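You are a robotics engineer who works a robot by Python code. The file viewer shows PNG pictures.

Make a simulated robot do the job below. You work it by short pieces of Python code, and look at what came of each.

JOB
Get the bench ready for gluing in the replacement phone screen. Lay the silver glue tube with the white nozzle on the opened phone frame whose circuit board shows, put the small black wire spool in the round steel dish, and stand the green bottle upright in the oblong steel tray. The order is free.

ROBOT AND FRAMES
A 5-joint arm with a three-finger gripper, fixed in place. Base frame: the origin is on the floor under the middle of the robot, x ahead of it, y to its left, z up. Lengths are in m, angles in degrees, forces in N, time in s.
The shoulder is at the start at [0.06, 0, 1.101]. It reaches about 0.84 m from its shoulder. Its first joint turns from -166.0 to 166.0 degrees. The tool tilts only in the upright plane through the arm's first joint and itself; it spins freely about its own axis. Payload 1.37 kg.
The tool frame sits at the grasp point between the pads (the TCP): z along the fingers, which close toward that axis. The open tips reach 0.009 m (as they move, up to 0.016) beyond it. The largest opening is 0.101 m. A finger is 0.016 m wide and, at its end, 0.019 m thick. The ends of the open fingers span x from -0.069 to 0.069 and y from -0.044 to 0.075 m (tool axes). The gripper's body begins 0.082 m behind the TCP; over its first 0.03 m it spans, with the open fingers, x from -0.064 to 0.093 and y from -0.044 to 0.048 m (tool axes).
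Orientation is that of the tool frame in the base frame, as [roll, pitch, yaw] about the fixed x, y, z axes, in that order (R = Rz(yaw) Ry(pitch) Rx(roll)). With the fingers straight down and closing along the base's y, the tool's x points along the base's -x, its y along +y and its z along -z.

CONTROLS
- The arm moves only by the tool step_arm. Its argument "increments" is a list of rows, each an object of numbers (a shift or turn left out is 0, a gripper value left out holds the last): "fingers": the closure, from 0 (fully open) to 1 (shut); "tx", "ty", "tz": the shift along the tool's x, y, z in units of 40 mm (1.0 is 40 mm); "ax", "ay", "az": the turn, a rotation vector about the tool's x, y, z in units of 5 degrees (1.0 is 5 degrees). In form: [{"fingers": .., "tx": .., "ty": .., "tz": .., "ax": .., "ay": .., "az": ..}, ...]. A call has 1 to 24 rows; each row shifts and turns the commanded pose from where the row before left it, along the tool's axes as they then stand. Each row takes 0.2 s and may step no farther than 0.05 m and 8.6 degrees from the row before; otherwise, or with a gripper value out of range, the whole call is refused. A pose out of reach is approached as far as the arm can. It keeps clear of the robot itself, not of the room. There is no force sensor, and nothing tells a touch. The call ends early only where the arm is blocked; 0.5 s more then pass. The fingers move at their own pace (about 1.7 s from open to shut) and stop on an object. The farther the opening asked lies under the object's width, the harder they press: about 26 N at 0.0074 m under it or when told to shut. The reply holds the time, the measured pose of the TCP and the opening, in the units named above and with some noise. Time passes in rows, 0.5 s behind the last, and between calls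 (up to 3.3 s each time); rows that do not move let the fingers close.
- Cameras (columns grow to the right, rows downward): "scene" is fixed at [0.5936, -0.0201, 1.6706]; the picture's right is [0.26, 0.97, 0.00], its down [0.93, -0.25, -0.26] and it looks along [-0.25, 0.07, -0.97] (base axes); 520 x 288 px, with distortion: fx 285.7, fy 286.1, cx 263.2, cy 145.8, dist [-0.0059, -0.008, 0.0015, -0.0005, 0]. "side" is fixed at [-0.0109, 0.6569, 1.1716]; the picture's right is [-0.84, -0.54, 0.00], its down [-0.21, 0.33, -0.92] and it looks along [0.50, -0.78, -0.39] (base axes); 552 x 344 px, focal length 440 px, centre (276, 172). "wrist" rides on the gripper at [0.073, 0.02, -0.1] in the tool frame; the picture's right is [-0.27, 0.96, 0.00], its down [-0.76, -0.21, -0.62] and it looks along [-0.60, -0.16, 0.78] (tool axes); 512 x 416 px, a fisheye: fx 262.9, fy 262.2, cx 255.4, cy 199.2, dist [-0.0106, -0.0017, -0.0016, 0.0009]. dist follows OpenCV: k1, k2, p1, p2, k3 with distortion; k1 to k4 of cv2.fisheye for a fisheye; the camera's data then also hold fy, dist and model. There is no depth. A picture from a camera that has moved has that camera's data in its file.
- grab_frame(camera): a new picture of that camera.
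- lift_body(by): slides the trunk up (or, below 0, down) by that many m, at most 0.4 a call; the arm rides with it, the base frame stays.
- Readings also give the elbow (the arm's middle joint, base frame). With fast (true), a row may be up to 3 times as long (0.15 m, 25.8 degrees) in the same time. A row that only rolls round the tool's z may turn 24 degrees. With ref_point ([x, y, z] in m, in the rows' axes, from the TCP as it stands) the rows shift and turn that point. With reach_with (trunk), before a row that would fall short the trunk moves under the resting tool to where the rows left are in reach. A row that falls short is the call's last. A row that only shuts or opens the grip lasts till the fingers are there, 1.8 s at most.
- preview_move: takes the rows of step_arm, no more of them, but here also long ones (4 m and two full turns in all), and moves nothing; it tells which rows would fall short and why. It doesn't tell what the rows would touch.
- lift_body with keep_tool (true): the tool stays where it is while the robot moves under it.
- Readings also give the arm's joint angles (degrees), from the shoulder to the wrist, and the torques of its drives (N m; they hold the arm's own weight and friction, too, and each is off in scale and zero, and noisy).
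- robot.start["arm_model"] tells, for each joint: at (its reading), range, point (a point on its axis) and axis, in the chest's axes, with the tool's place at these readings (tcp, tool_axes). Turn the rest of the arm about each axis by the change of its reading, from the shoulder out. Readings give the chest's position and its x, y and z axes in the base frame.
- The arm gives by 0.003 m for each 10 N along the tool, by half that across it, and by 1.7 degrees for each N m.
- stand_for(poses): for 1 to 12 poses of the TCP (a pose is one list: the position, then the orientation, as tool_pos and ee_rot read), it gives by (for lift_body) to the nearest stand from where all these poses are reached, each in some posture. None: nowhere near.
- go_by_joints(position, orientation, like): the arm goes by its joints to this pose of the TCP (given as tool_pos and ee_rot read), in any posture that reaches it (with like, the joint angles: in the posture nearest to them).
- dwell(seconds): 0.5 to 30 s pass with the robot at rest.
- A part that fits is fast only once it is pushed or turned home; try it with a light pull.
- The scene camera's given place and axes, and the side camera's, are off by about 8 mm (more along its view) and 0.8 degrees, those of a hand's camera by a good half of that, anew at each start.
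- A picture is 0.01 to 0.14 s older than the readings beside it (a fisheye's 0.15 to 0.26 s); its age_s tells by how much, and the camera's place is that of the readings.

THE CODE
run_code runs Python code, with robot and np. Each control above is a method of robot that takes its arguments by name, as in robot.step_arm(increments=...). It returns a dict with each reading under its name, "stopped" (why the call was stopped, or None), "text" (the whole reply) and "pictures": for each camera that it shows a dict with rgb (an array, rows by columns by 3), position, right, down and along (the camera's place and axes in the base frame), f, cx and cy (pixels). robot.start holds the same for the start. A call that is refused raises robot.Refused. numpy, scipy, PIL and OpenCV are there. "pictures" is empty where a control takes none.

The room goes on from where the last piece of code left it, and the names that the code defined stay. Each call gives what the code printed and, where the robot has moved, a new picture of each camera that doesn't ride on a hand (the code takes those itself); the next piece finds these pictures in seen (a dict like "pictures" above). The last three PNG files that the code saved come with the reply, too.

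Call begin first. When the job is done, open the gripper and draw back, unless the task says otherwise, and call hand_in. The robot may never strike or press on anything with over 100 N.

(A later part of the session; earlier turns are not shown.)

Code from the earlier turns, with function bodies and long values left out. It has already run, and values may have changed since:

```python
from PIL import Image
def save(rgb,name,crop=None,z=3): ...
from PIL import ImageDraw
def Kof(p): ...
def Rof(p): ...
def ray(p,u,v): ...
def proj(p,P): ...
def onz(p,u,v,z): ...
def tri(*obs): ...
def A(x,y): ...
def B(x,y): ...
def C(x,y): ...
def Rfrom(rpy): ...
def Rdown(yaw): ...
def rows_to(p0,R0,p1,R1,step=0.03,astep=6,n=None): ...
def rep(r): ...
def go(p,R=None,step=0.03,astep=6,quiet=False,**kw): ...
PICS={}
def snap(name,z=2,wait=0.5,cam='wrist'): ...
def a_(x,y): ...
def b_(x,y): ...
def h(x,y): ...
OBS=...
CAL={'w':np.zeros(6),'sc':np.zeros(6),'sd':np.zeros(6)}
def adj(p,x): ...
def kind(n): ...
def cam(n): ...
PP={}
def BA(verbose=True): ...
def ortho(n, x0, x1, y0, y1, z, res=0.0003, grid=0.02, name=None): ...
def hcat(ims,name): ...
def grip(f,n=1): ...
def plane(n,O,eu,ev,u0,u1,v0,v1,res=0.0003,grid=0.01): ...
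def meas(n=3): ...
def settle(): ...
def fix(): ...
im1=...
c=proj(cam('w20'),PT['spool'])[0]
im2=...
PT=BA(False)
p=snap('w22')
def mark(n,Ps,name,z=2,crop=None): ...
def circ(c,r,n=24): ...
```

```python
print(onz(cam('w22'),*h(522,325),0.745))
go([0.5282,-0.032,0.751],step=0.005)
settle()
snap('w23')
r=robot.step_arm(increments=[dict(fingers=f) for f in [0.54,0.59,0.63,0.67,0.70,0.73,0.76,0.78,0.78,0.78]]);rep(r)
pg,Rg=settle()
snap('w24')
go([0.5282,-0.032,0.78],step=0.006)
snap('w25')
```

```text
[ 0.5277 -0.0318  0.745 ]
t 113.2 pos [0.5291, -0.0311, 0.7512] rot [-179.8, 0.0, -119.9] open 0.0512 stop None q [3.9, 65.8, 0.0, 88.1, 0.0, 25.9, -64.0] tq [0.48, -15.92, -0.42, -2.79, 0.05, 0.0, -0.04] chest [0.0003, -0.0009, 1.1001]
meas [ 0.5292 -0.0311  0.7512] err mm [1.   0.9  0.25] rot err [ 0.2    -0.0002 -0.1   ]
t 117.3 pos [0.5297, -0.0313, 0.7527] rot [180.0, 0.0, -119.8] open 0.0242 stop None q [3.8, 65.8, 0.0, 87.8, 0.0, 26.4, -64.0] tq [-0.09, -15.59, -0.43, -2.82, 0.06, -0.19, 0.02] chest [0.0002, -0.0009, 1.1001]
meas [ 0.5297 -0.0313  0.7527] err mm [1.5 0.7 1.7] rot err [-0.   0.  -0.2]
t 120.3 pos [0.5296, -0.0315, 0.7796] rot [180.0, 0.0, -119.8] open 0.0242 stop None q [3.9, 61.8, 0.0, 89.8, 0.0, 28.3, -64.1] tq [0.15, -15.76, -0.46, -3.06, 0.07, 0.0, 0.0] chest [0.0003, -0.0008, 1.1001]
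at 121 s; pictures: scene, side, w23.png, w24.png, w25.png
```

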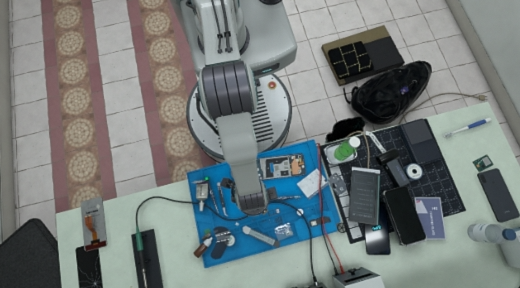

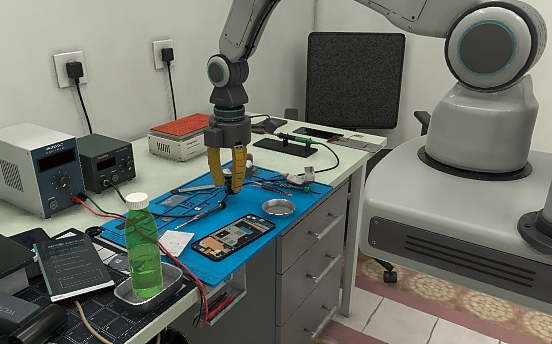

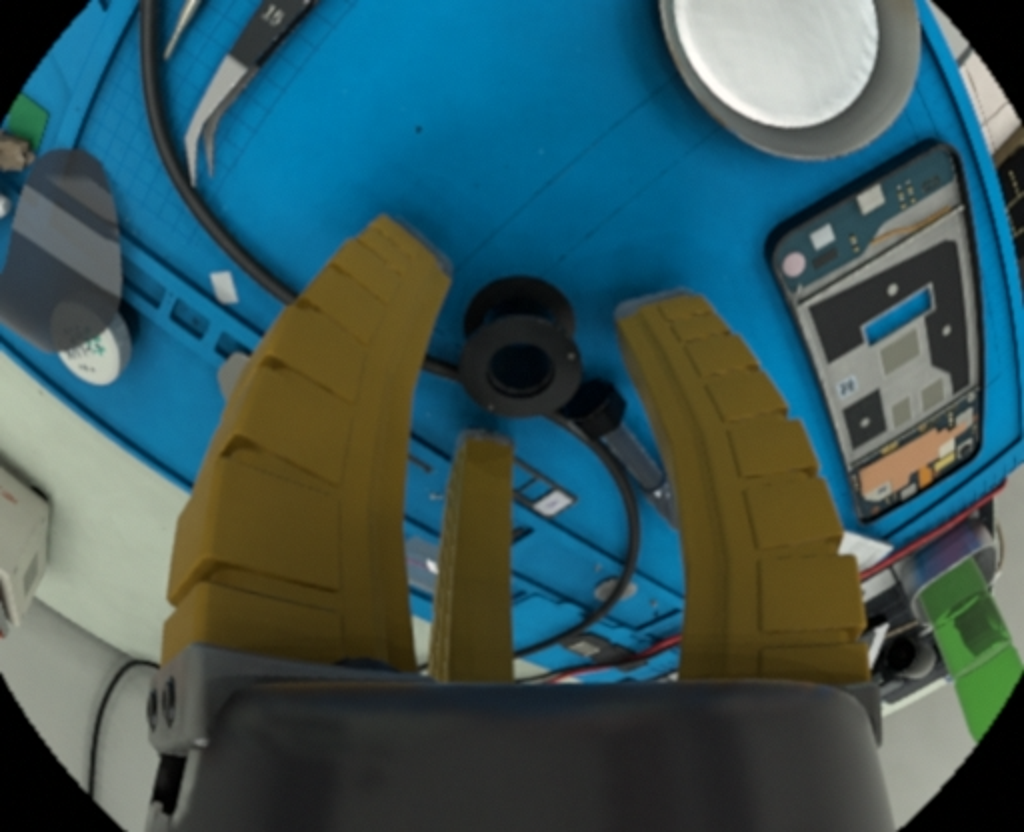

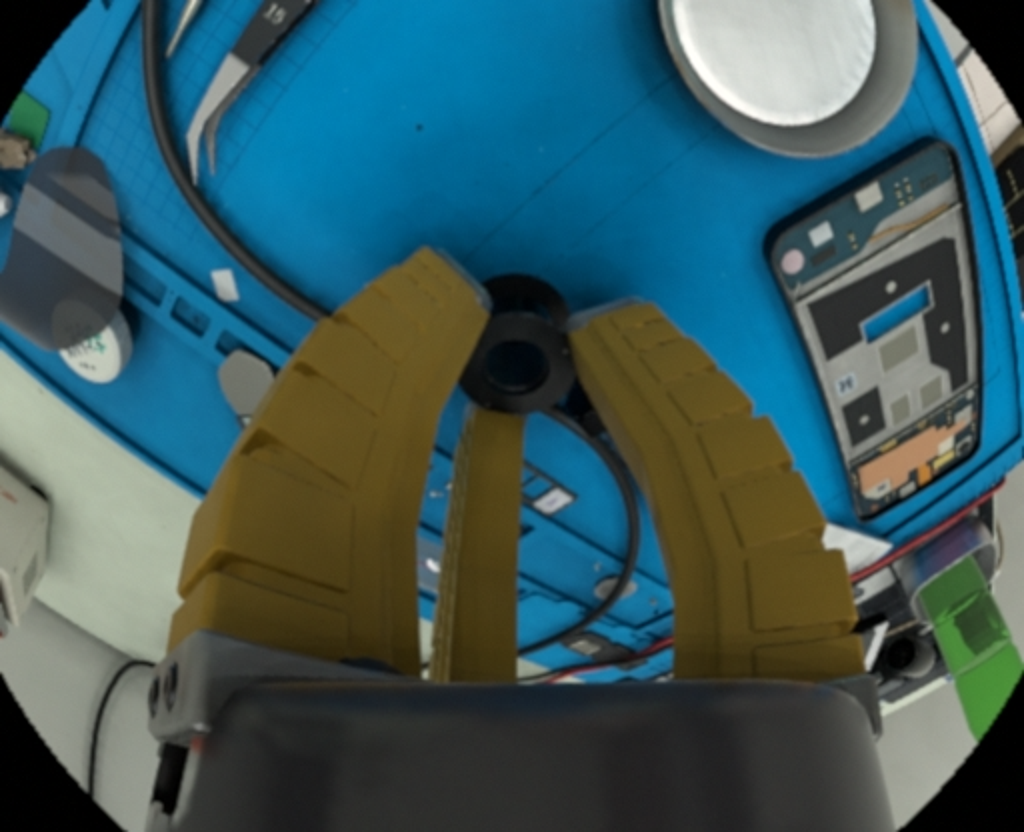

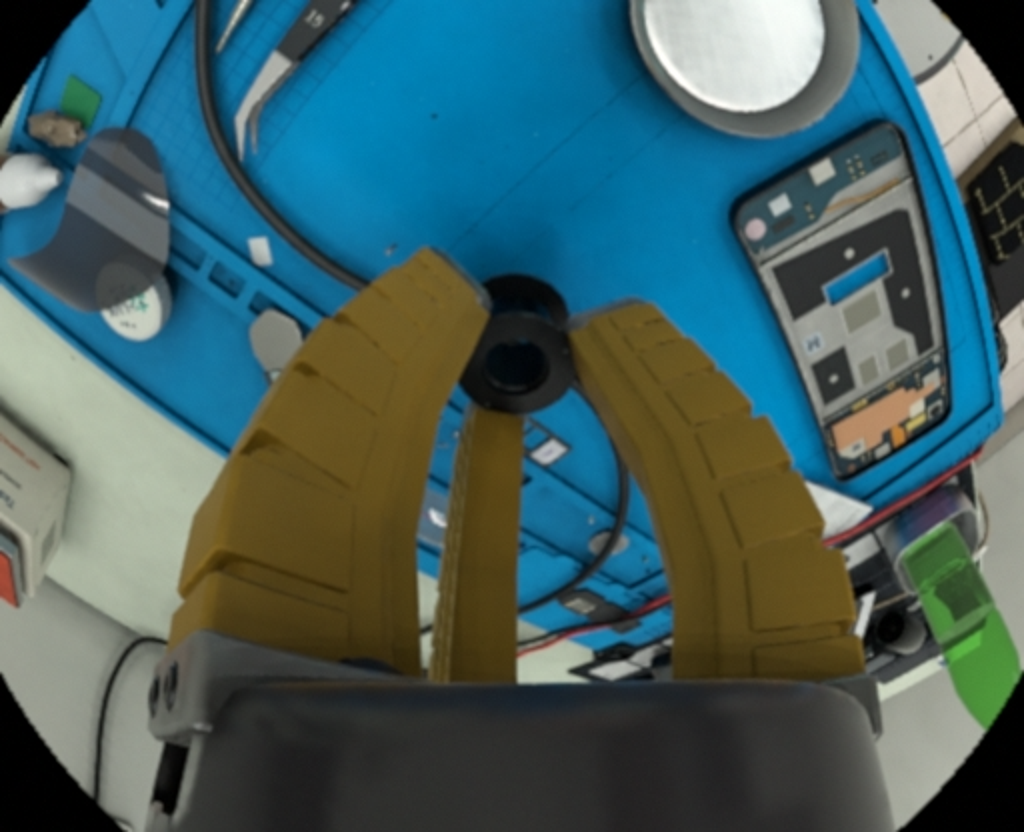

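```python
go([0.5282,-0.032,0.80],step=0.01)
go([0.4205,-0.0505,0.80],step=0.02)
go([0.4205,-0.0505,0.77],step=0.008)
settle()
def sidecrop(P,hw=30,z=8):
    p=robot.grab_frame(camera='side')['pictures']['side'];c=proj(cam('sd'),P)[0]
    return Image.fromarray(p['rgb']).crop((int(c[0]-hw),int(c[1]-hw),int(c[0]+hw),int(c[1]+hw))).resize((2*hw*z,2*hw*z),Image.BICUBIC)
ims=[sidecrop([0.4214,-0.0502,0.75])]
snap('w26')
for z in [0.764,0.761]:
    go([0.4205,-0.0505,z],step=0.002)
    settle()
    ims.append(sidecrop([0.4214,-0.0502,0.75]))
hcat(ims,'a.png')
snap('w27')
```

```text
t 121.7 pos [0.5299, -0.031, 0.8019] rot [180.0, 0.0, -119.8] open 0.0242 stop None q [3.9, 58.8, 0.0, 90.7, 0.0, 30.4, -64.0] tq [0.05, -15.54, -0.41, -3.44, 0.07, -0.02, 0.01] chest [0.0002, -0.0009, 1.1001]
t 123.3 pos [0.4216, -0.0496, 0.8011] rot [-179.9, 0.0, -119.9] open 0.0242 stop None q [7.8, 50.7, 0.0, 119.0, 0.0, 10.2, -67.9] tq [0.43, -13.02, -0.51, -1.82, 0.07, -0.05, -0.06] chest [-0.0001, -0.0009, 1.1001]
t 124.5 pos [0.4228, -0.0499, 0.7694] rot [-179.9, 0.1, -119.8] open 0.0242 stop None q [8.0, 55.8, 0.0, 117.1, 0.0, 7.0, -68.1] tq [0.36, -13.84, -0.53, -1.28, 0.05, -0.01, -0.05] chest [0.0001, -0.0009, 1.1001]
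meas [ 0.4229 -0.0495  0.7693] err mm [ 2.4  1.  -0.7] rot err [-0.   0.  -0.1]
t 127.1 pos [0.4226, -0.0512, 0.7643] rot [-180.0, -0.1, -119.8] open 0.0242 stop None q [8.0, 56.7, 0.0, 116.8, 0.0, 6.4, -68.1] tq [0.08, -13.29, -0.4, -1.3, 0.07, -0.08, 0.01] chest [0.0001, -0.0009, 1.1001]
meas [ 0.4226 -0.0512  0.7643] err mm [ 2.1  -0.7   0.35] rot err [-0.   0.  -0.3]
t 128.8 pos [0.4226, -0.0499, 0.7617] rot [-179.9, 0.1, -119.9] open 0.0242 stop None q [7.9, 57.2, 0.0, 116.6, 0.0, 6.1, -68.0] tq [-0.15, -13.11, -0.42, -1.18, 0.06, -0.18, 0.01] chest [0.0001, -0.0009, 1.1001]
meas [ 0.4228 -0.0496  0.7615] err mm [2.25 0.9  0.55] rot err [ 0.0002  0.1    -0.2   ]
at 130 s; pictures: scene, side, w26.png, a.png, w27.png
```

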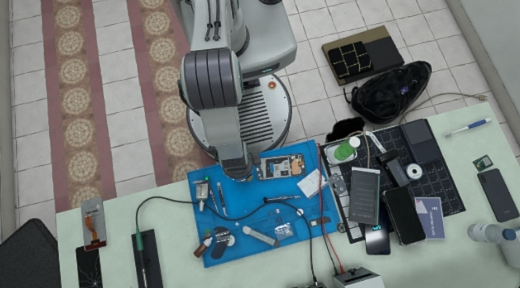

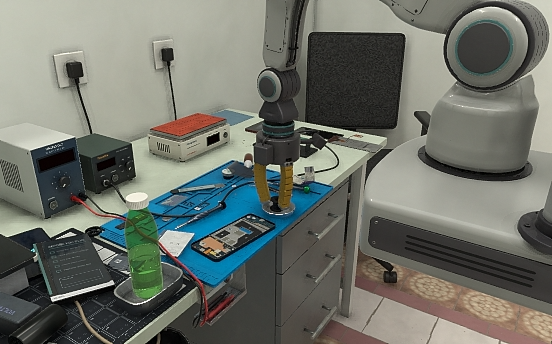

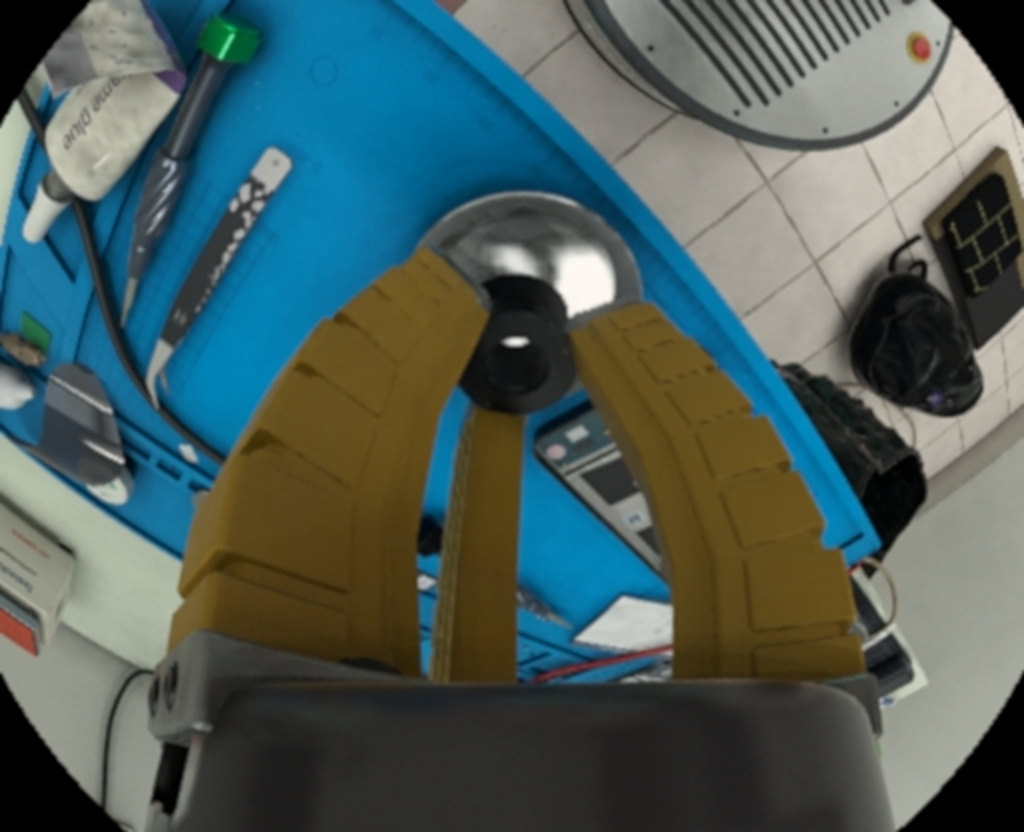

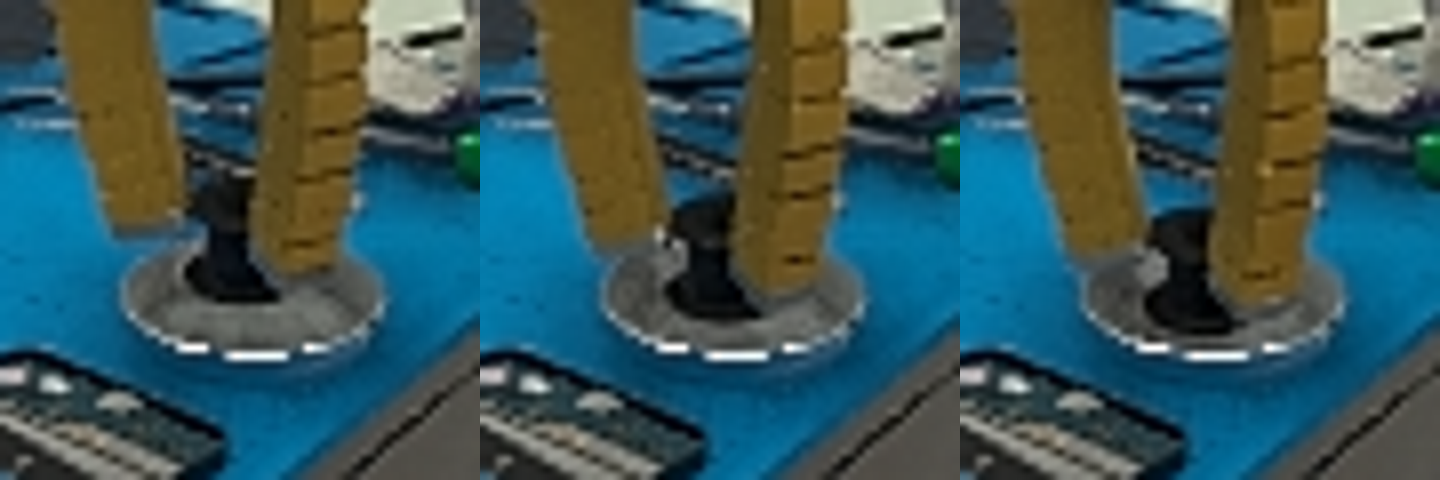

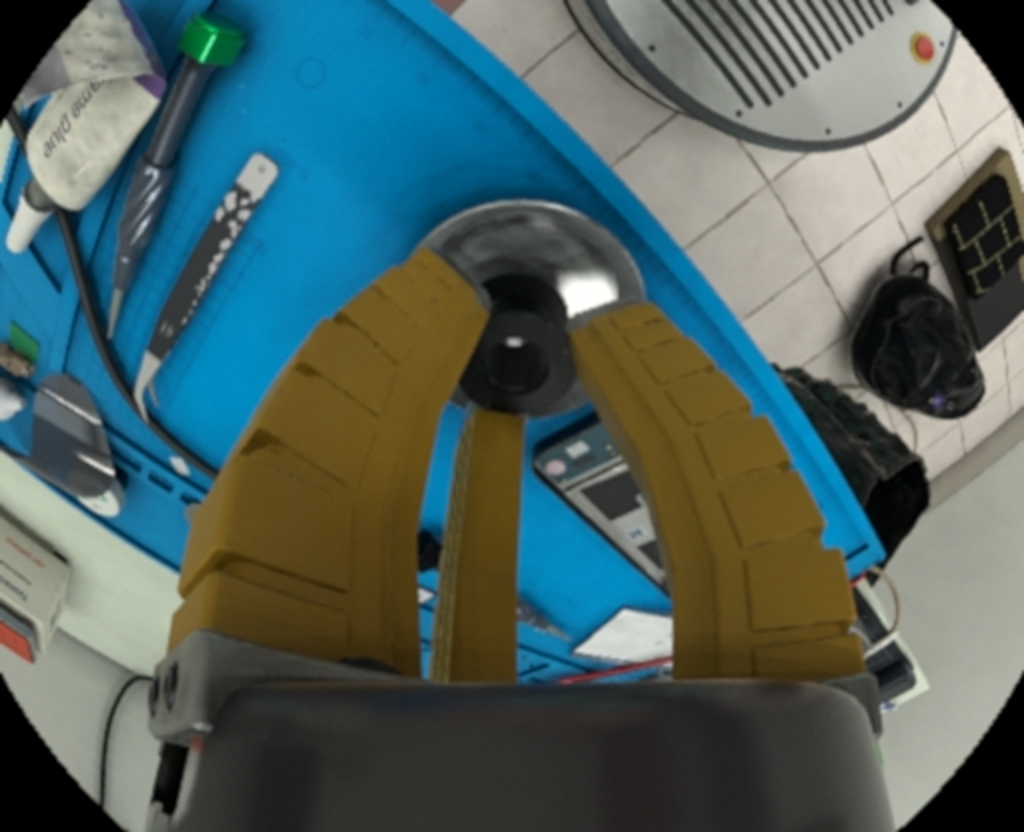

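```python
def tq(n=3):
    rs=[robot.dwell(seconds=0.5) for i in range(n)]
    return np.mean([r['joint torques'] for r in rs],0),np.mean([r['tool_pos'] for r in rs],0),rs[-1]['opening']
t0,_,_=tq();print(t0)
for z in [0.7595,0.758,0.7565,0.755]:
    go([0.4195,-0.0505,z],step=0.002,quiet=True)
    t,p,o=tq(2);print(z,p,t,o)
    if t[1]-t0[1]>0.9: break
snap('w28')
sidecrop([0.4214,-0.0502,0.75]).save('a.png')
```

```text
[  0.2267 -13.6533  -0.4867  -1.0467   0.0467  -0.0933  -0.01  ]
0.7595 [ 0.4208 -0.0497  0.7609] [  0.27  -13.785  -0.47   -1.      0.065  -0.08   -0.015] 0.0242
0.758 [ 0.4214 -0.0505  0.7583] [  0.185 -13.85   -0.505  -1.      0.06   -0.085   0.005] 0.0242
0.7565 [ 0.422  -0.0514  0.7554] [  0.26  -13.74   -0.575  -1.      0.06   -0.08   -0.02 ] 0.0242
0.755 [ 0.4207 -0.0507  0.7559] [  0.175 -13.095  -0.545  -0.83    0.05   -0.085  -0.005] 0.0246
at 138 s; pictures: scene, side, w28.png, a.png
```

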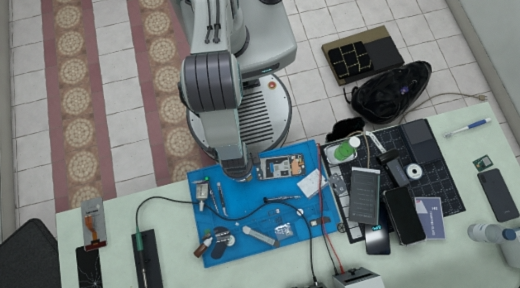

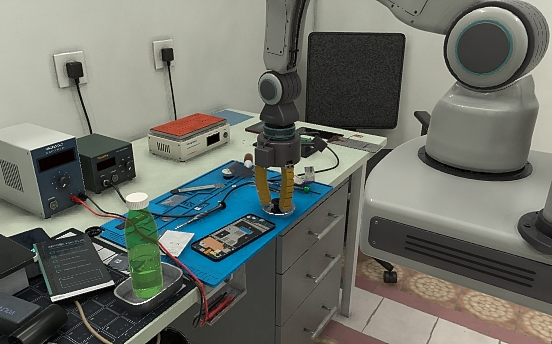

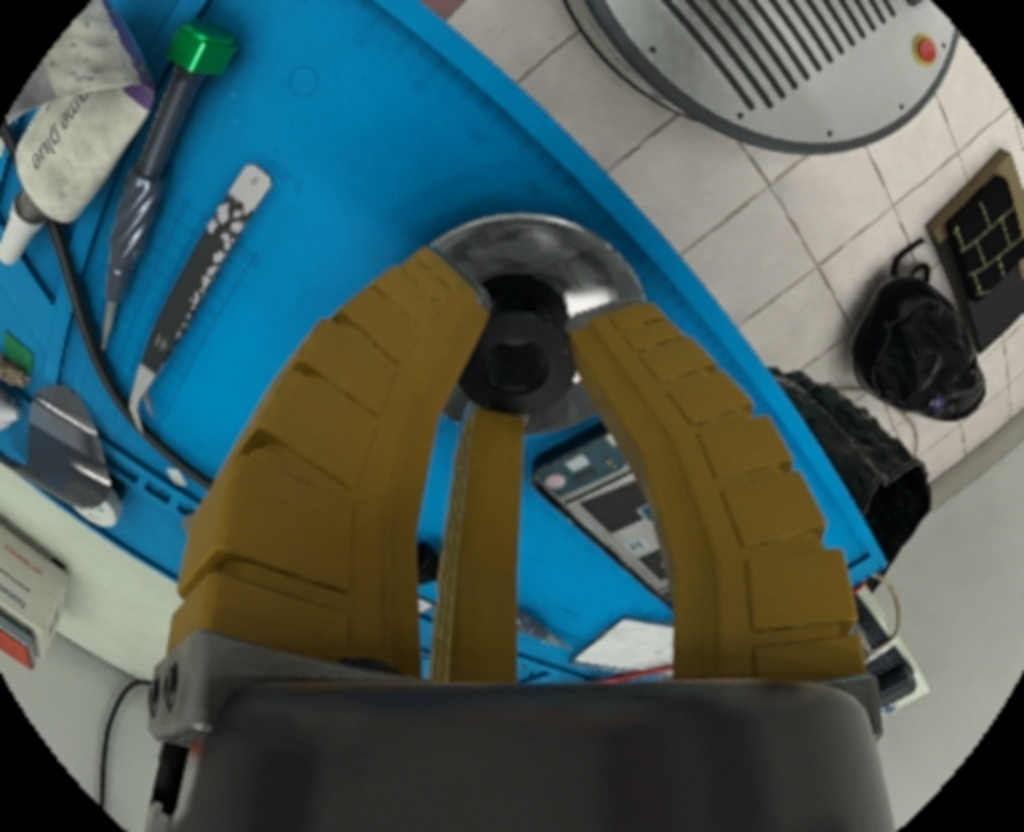

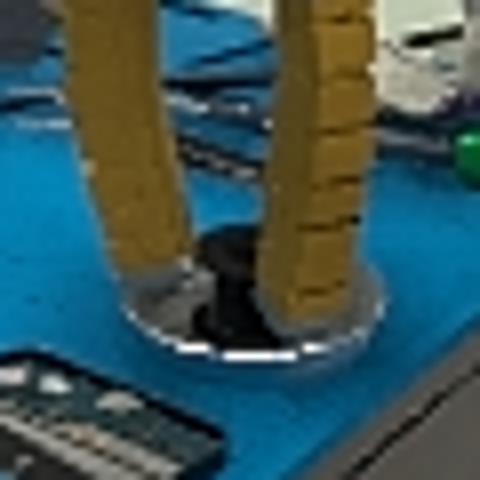

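```python
r=robot.step_arm(increments=[dict(fingers=f) for f in [0.76,0.74,0.72,0.70,0.68,0.66,0.66]]);rep(r)
go([0.4195,-0.0505,0.758],step=0.002)
grip(0.58)
go([0.4195,-0.0505,0.81],step=0.008)
grip(0.1)
snap('w29')
go([0.44,-0.09,0.81],Rdown(100))
snap('w30')
```

```text
t 140.6 pos [0.4205, -0.0504, 0.7557] rot [-180.0, 0.0, -120.0] open 0.0337 stop None q [8.0, 58.1, 0.0, 116.5, 0.0, 5.4, -68.1] tq [0.01, -13.06, -0.61, -1.19, 0.04, -0.07, 0.03] chest [0.0001, -0.0009, 1.1001]
t 141.4 pos [0.4213, -0.049, 0.7576] rot [-180.0, 0.0, -120.0] open 0.0337 stop None q [8.0, 57.7, 0.0, 116.7, 0.0, 5.6, -68.1] tq [0.53, -13.76, -0.49, -0.73, 0.08, 0.0, -0.07] chest [0.0001, -0.0009, 1.1001]
t 142.0 pos [0.4213, -0.0487, 0.7576] rot [-180.0, 0.0, -120.0] open 0.0418 stop None q [7.9, 57.7, 0.0, 116.7, 0.0, 5.7, -68.1] tq [0.2, -13.39, -0.53, -1.02, 0.04, -0.09, -0.01] chest [0.0001, -0.0009, 1.1001]
t 143.9 pos [0.421, -0.0495, 0.8111] rot [179.9, 0.0, -119.8] open 0.0415 stop None q [8.0, 48.9, 0.0, 119.8, 0.0, 11.4, -68.1] tq [0.67, -12.48, -0.49, -1.74, 0.07, -0.04, -0.06] chest [0.0, -0.0009, 1.1001]
t 144.9 pos [0.421, -0.0497, 0.8116] rot [-179.8, 0.0, -119.9] open 0.0896 stop None q [8.0, 48.8, 0.0, 120.0, 0.0, 11.0, -68.1] tq [-0.02, -13.34, -0.38, -1.8, 0.04, -0.02, 0.04] chest [0.0, -0.0009, 1.1001]
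t 150.6 pos [0.4412, -0.0886, 0.8105] rot [179.8, 0.1, 99.7] open 0.0896 stop None q [13.3, 50.6, 0.0, 113.1, 0.0, 16.0, 66.9] tq [0.5, -13.6, -0.56, -2.2, 0.06, -0.22, -0.02] chest [0.0, -0.0011, 1.1001]
at 151 s; pictures: scene, side, w29.png, w30.png
```

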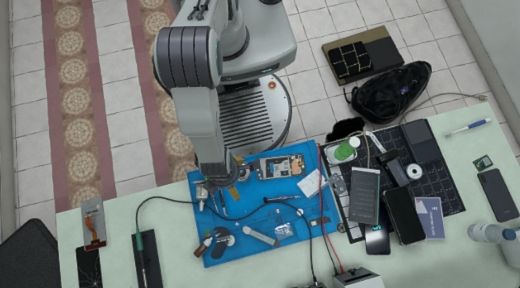

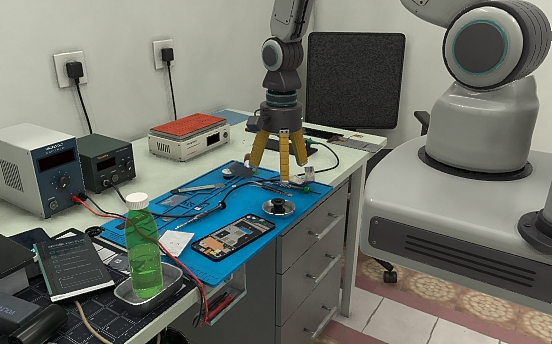

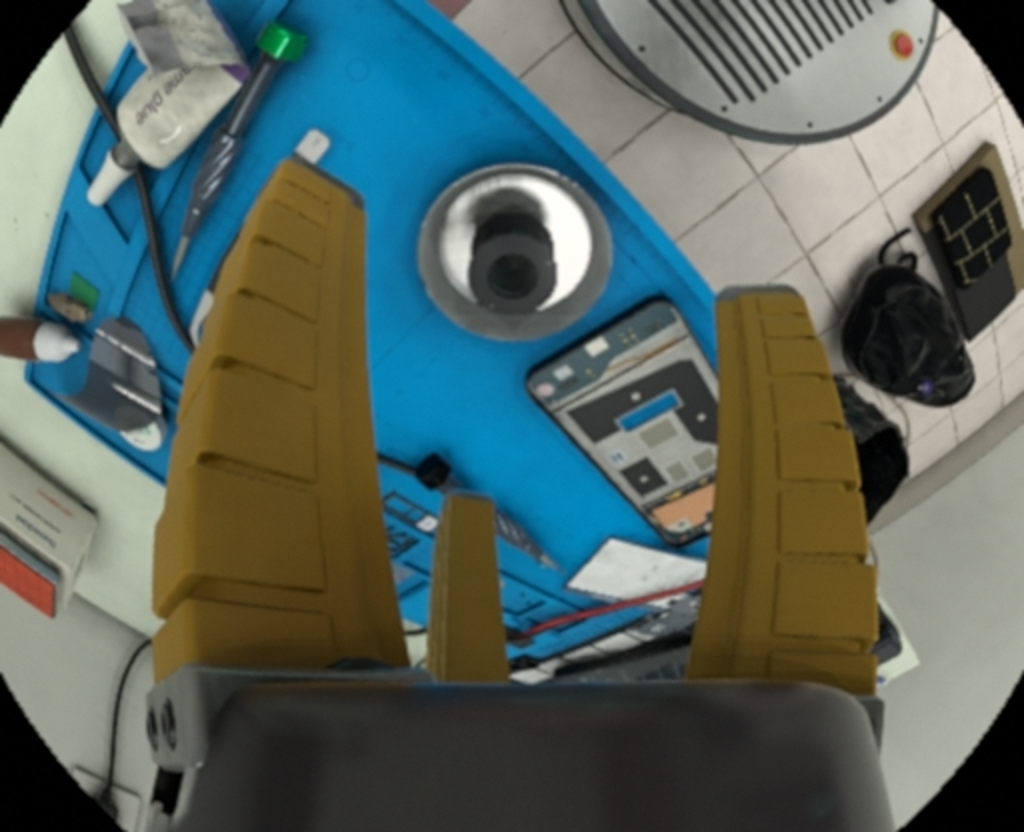

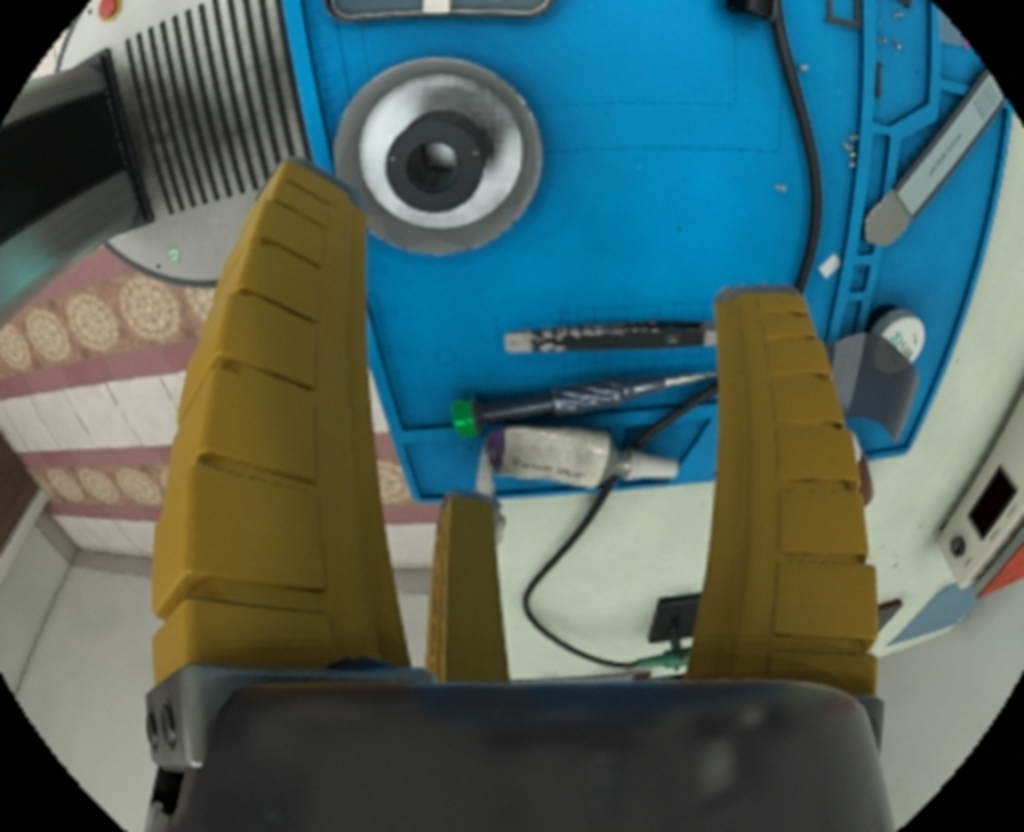

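```python
def zoom(n,P,hw=60,z=5):
    c=proj(cam(n),P)[0];b=(int(c[0]-hw),int(c[1]-hw),int(c[0]+hw),int(c[1]+hw));print(n,'crop',b,z)
    return Image.fromarray(PICS[n]['rgb']).crop(b).resize((2*hw*z,2*hw*z),Image.BICUBIC)
T=[0.46,-0.193,0.745]
go([0.445,-0.165,0.805],Rdown(95))
snap('w31')
go([0.46,-0.19,0.81],Rdown(10))
snap('w32')
go([0.46,-0.19,0.81],Rdown(130))
go([0.46,-0.20,0.81],Rdown(200))
go([0.46,-0.235,0.805],Rdown(270))
snap('w33')
hcat([zoom(n,T) for n in ['w31','w32','w33']],'a.png')
```

```text
t 152.2 pos [0.4466, -0.1648, 0.8035] rot [179.9, 0.1, 95.1] open 0.0896 stop None q [23.2, 53.7, 0.0, 105.5, 0.0, 20.6, 61.7] tq [-0.17, -15.04, -0.5, -1.98, 0.07, -0.2, 0.04] chest [0.0, -0.0012, 1.1001]
t 156.0 pos [0.4612, -0.1897, 0.8106] rot [-180.0, 0.1, 9.9] open 0.0896 stop None q [25.2, 55.0, 0.0, 99.1, 0.0, 26.0, 144.9] tq [0.08, -15.65, -0.41, -2.51, 0.05, -0.21, 0.02] chest [0.0001, -0.0014, 1.1001]
t 161.1 pos [0.4608, -0.189, 0.8091] rot [180.0, 0.0, 130.1] open 0.0896 stop None q [25.3, 54.9, 0.0, 99.1, 0.0, 26.0, 24.6] tq [0.42, -15.51, -0.46, -2.45, 0.08, -0.19, 0.02] chest [0.0, -0.0014, 1.1001]
t 163.9 pos [0.4619, -0.1997, 0.8085] rot [180.0, 0.0, -160.1] open 0.0896 stop None q [26.5, 55.6, 0.0, 97.8, 0.0, 26.6, -46.4] tq [0.43, -15.78, -0.45, -2.49, 0.06, -0.18, 0.01] chest [0.0001, -0.0014, 1.1001]
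t 166.9 pos [0.4624, -0.2337, 0.8032] rot [179.9, 0.1, -90.3] open 0.0896 stop None q [30.3, 58.0, 0.0, 92.4, 0.0, 29.7, -120.0] tq [-0.07, -15.97, -0.57, -2.75, 0.06, -0.19, 0.03] chest [-0.0005, 0.001, 1.1007]
w31 crop (218, 109, 338, 229) 5
w32 crop (201, 77, 321, 197) 5
w33 crop (212, 127, 332, 247) 5
at 167 s; pictures: scene, side, w32.png, w33.png, a.png
```

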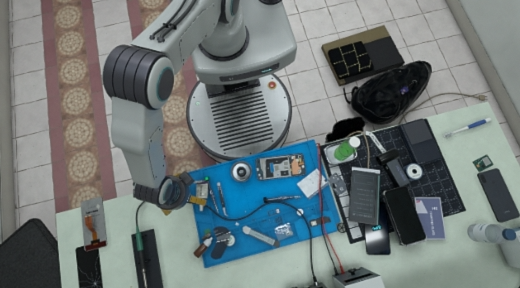

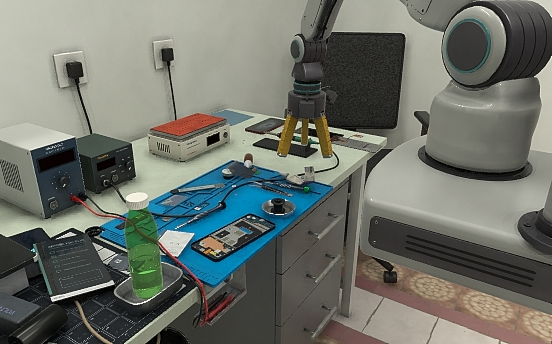

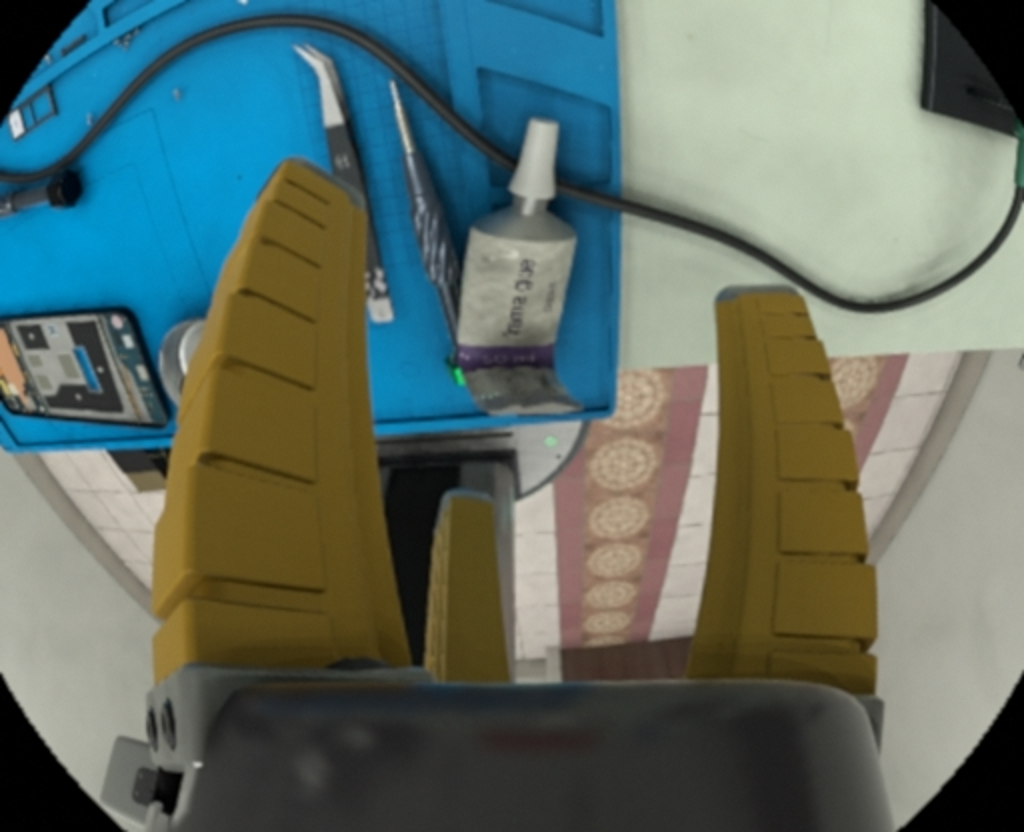

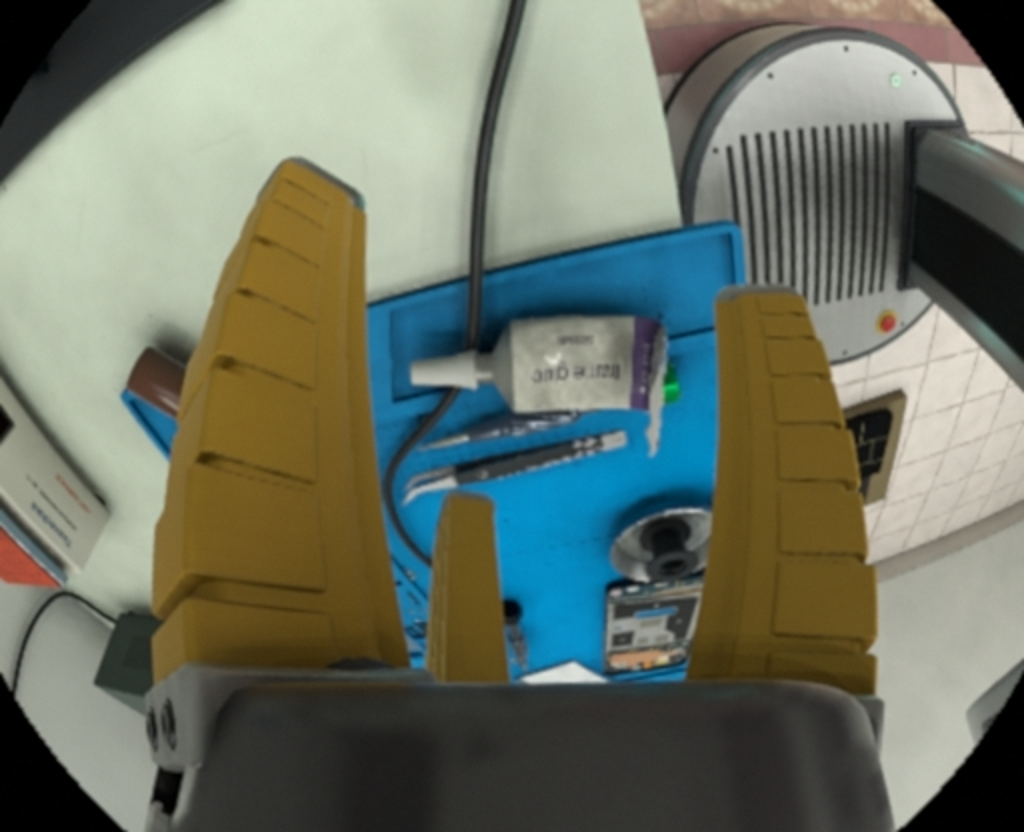

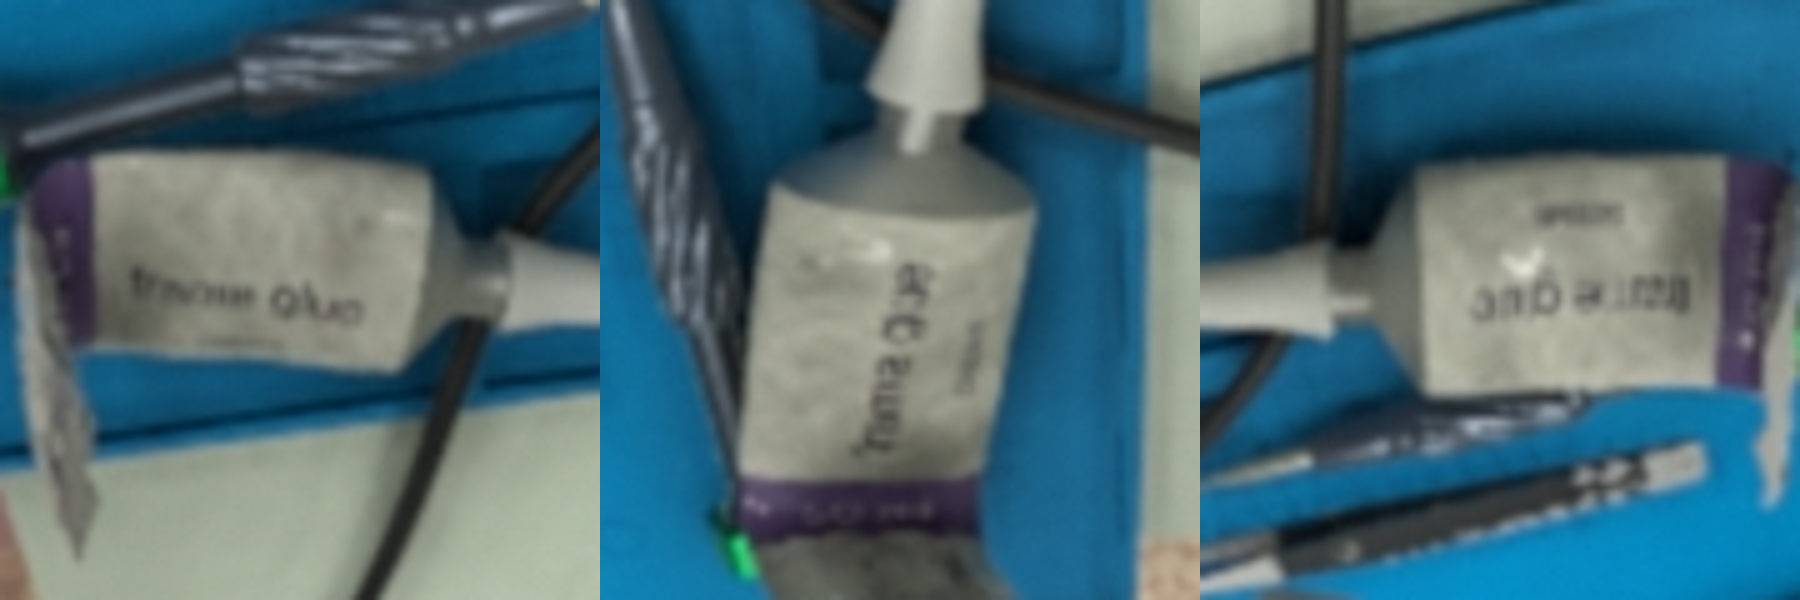

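```python
def zc(x0,y0,x,y,z=5): return (x0+x/z-.5,y0+y/z-.5)
OBS['noz'].update(w32=h(544,121),w33=h(412,374),w30=h(678,468),w29=h(93,203))
OBS['twz'].update(w32=h(382,322),w33=h(626,438),w30=h(504,342),w29=h(322,132))
OBS['matc2'].update(w32=h(614,416),w33=h(739,222),w30=h(413,500))
OBS['chip2'].update(w32=h(17,123))
OBS['shL']=dict(w31=zc(218,109,428,172),w32=zc(201,77,175,185),w33=zc(212,127,222,397))
OBS['shR']=dict(w31=zc(218,109,400,372),w32=zc(201,77,435,200),w33=zc(212,127,218,168))
OBS['bL']=dict(w31=zc(218,109,92,155),w32=zc(201,77,140,475),w33=zc(212,127,517,385))
OBS['bR']=dict(w31=zc(218,109,95,347),w32=zc(201,77,378,480),w33=zc(212,127,527,155))
OBS['tR']=dict(w31=zc(218,109,78,560),w32=h(582,408),w3=h(471,260),w4=h(405,312))
OBS['tL']=dict(w33=zc(212,127,570,508),w32=h(488,414),w3=h(557,267),w5=h(632,262))
OBS['txt']=dict(w31=zc(218,109,290,300),w32=zc(201,77,312,328),w33=zc(212,127,347,297))
OBS['txt2']=dict(w31=zc(218,109,240,343),w32=zc(201,77,370,358),w33=zc(212,127,378,213))
PT=BA(False)
for n in ['noz','shL','shR','bL','bR','tL','tR','txt','txt2','green','twz']: print(n,PT[n],{k:round(float(np.linalg.norm(proj(cam(k),PT[n])[0]-v)),1) for k,v in OBS[n].items()})
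hcat([ortho(n,0.39,0.55,-0.24,-0.12,0.737,res=0.00025,grid=0.01) for n in ['w31','w32','w33']],'a.png')
hcat([ortho(n,0.38,0.50,-0.03,0.18,0.729,res=0.00025,grid=0.01) for n in ['w1','w10']],'b.png')
hcat([ortho(n,0.38,0.50,-0.03,0.18,0.729,res=0.00025,grid=0.01) for n in ['w20','w22']],'c.png')
```

```text
noz [ 0.5123 -0.2035  0.7393] {'w2': 1.1, 'w3': 0.5, 'w4': 0.2, 'w5': 0.3, 'sc': 0.0, 'w6': 0.1, 'w8': 0.3, 'w32': 0.5, 'w33': 0.5, 'w30': 0.9, 'w29': 1.6}
shL [ 0.478  -0.176   0.7413] {'w31': 1.0, 'w32': 0.7, 'w33': 1.3}
shR [ 0.47   -0.2126  0.7346] {'w31': 1.5, 'w32': 1.2, 'w33': 1.2}
bL [ 0.4324 -0.1651  0.7415] {'w31': 0.2, 'w32': 0.0, 'w33': 0.2}
bR [ 0.4236 -0.2016  0.7328] {'w31': 0.9, 'w32': 1.4, 'w33': 0.6}
tL [ 0.4304 -0.1775  0.7823] {'w33': 0.2, 'w32': 0.7, 'w3': 0.3, 'w5': 0.6}
tR [ 0.4227 -0.2085  0.7732] {'w31': 0.6, 'w32': 0.1, 'w3': 0.5, 'w4': 1.8}
txt [ 0.4555 -0.1921  0.7437] {'w31': 0.6, 'w32': 1.4, 'w33': 0.9}
txt2 [ 0.4474 -0.2012  0.7383] {'w31': 0.4, 'w32': 0.2, 'w33': 0.5}
green [ 0.4144 -0.1658  0.7329] {'w0': 0.7, 'w2': 0.8, 'w3': 0.3, 'w4': 0.5, 'w5': 0.1, 'sc': 0.3, 'sd': 0.5, 'w9': 0.3, 'w10': 0.1, 'w20': 0.4}
twz [ 0.4355 -0.1327  0.7246] {'w2': 0.6, 'w3': 0.3, 'w4': 0.4, 'w5': 0.5, 'sc': 0.2, 'w6': 0.2, 'w7': 0.2, 'w32': 0.9, 'w33': 0.3, 'w30': 0.2, 'w29': 1.0}
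at 167 s; pictures: a.png, b.png, c.png
```

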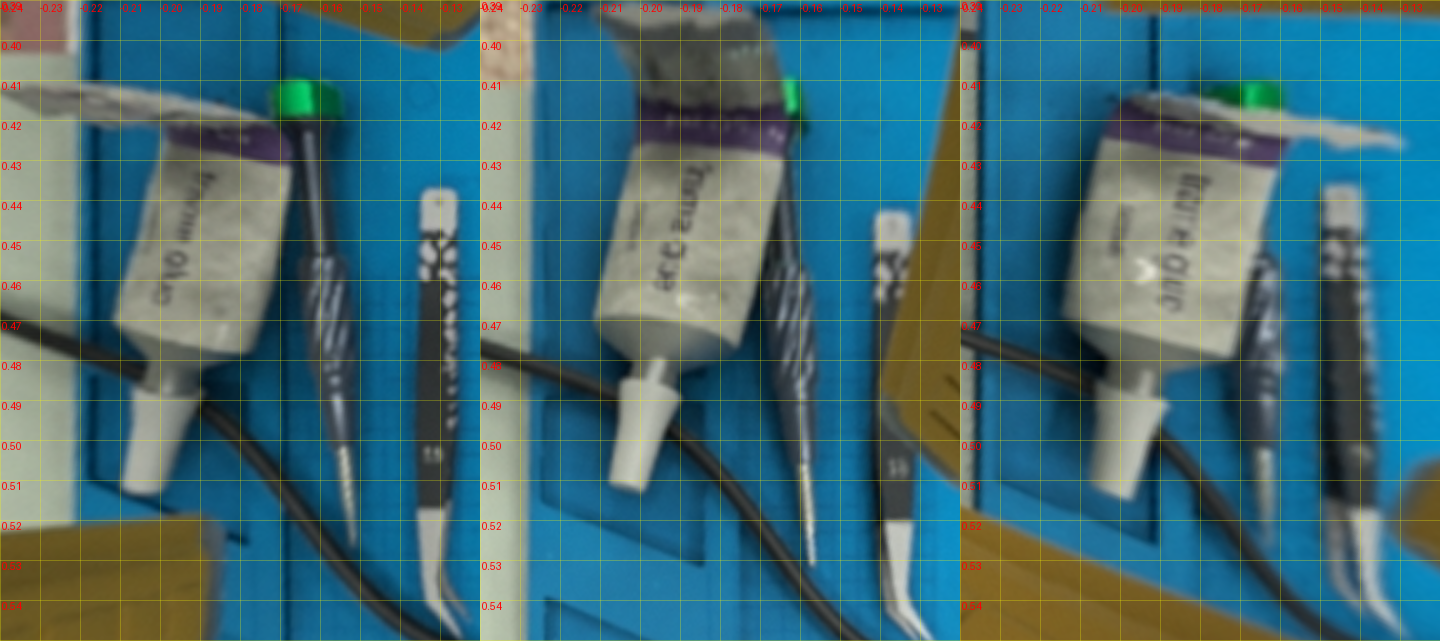

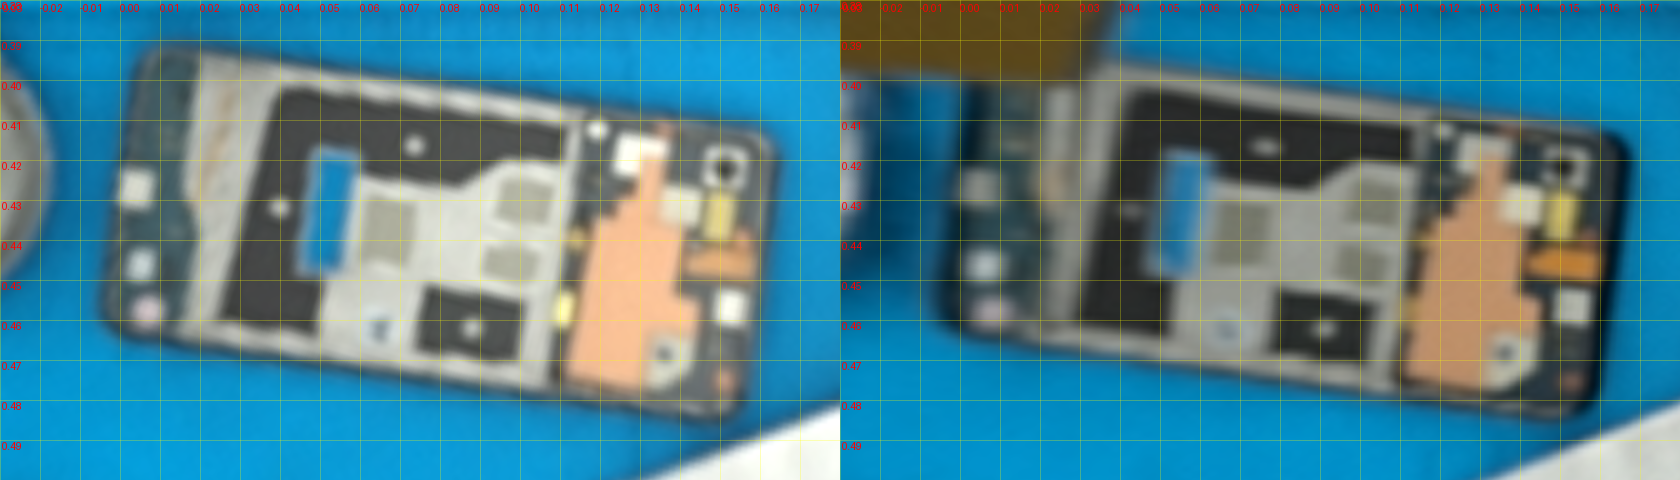

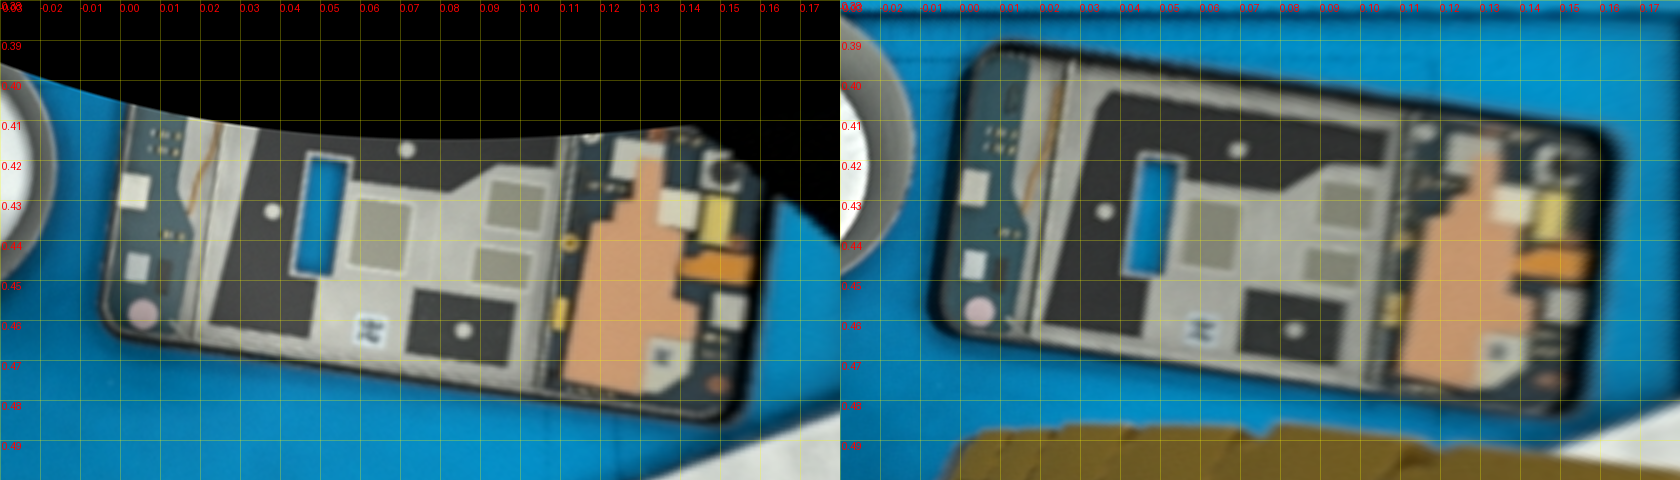

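```python
hd=np.radians(-13.5);ro=np.radians(13)
es=np.array([np.cos(hd),np.sin(hd),0]);el=np.array([-np.sin(hd),np.cos(hd),0]);ez=np.array([0,0,1.])
ew=np.cos(ro)*el+np.sin(ro)*ez;en=np.cross(es,ew)
O=np.array([0.428,-0.1833,0.737])
for n in ['noz','shL','shR','bL','bR','tL','tR','txt','txt2']: print(n,np.array([es,ew,en])@(PT[n]-O)*1000)
a=[plane(n,O+0.018*ew,es,-en,-0.03,0.03,-0.06,0.015,res=0.00017,grid=0.005) for n in ['w20','w30','w32','w3','w29']]
hcat(a,'a.png')
a=[plane(n,O-0.018*ew,es,-en,-0.03,0.03,-0.06,0.015,res=0.00017,grid=0.005) for n in ['w20','w31','w32','w3','w29']]
hcat(a,'b.png')
hcat([plane(n,O-0.005*es,ew,-en,-0.035,0.035,-0.06,0.015,res=0.00017,grid=0.005) for n in ['w32','w3','w29','w7']],'c.png')
```

```text
noz [86.687   0.5913  2.2125]
shL [46.9344 19.209  -0.0688]
shR [ 47.6482 -18.7721   1.8663]
bL [-0.0057 19.275   0.1781]
bR [  0.035  -19.2817   0.1632]
tL [ 0.944  16.2654 42.7083]
tR [  0.7367 -16.9255  41.1019]
txt [28.788  -0.5458  6.9929]
txt2 [ 23.0394 -12.2015   4.1733]
at 167 s; pictures: a.png, b.png, c.png
```

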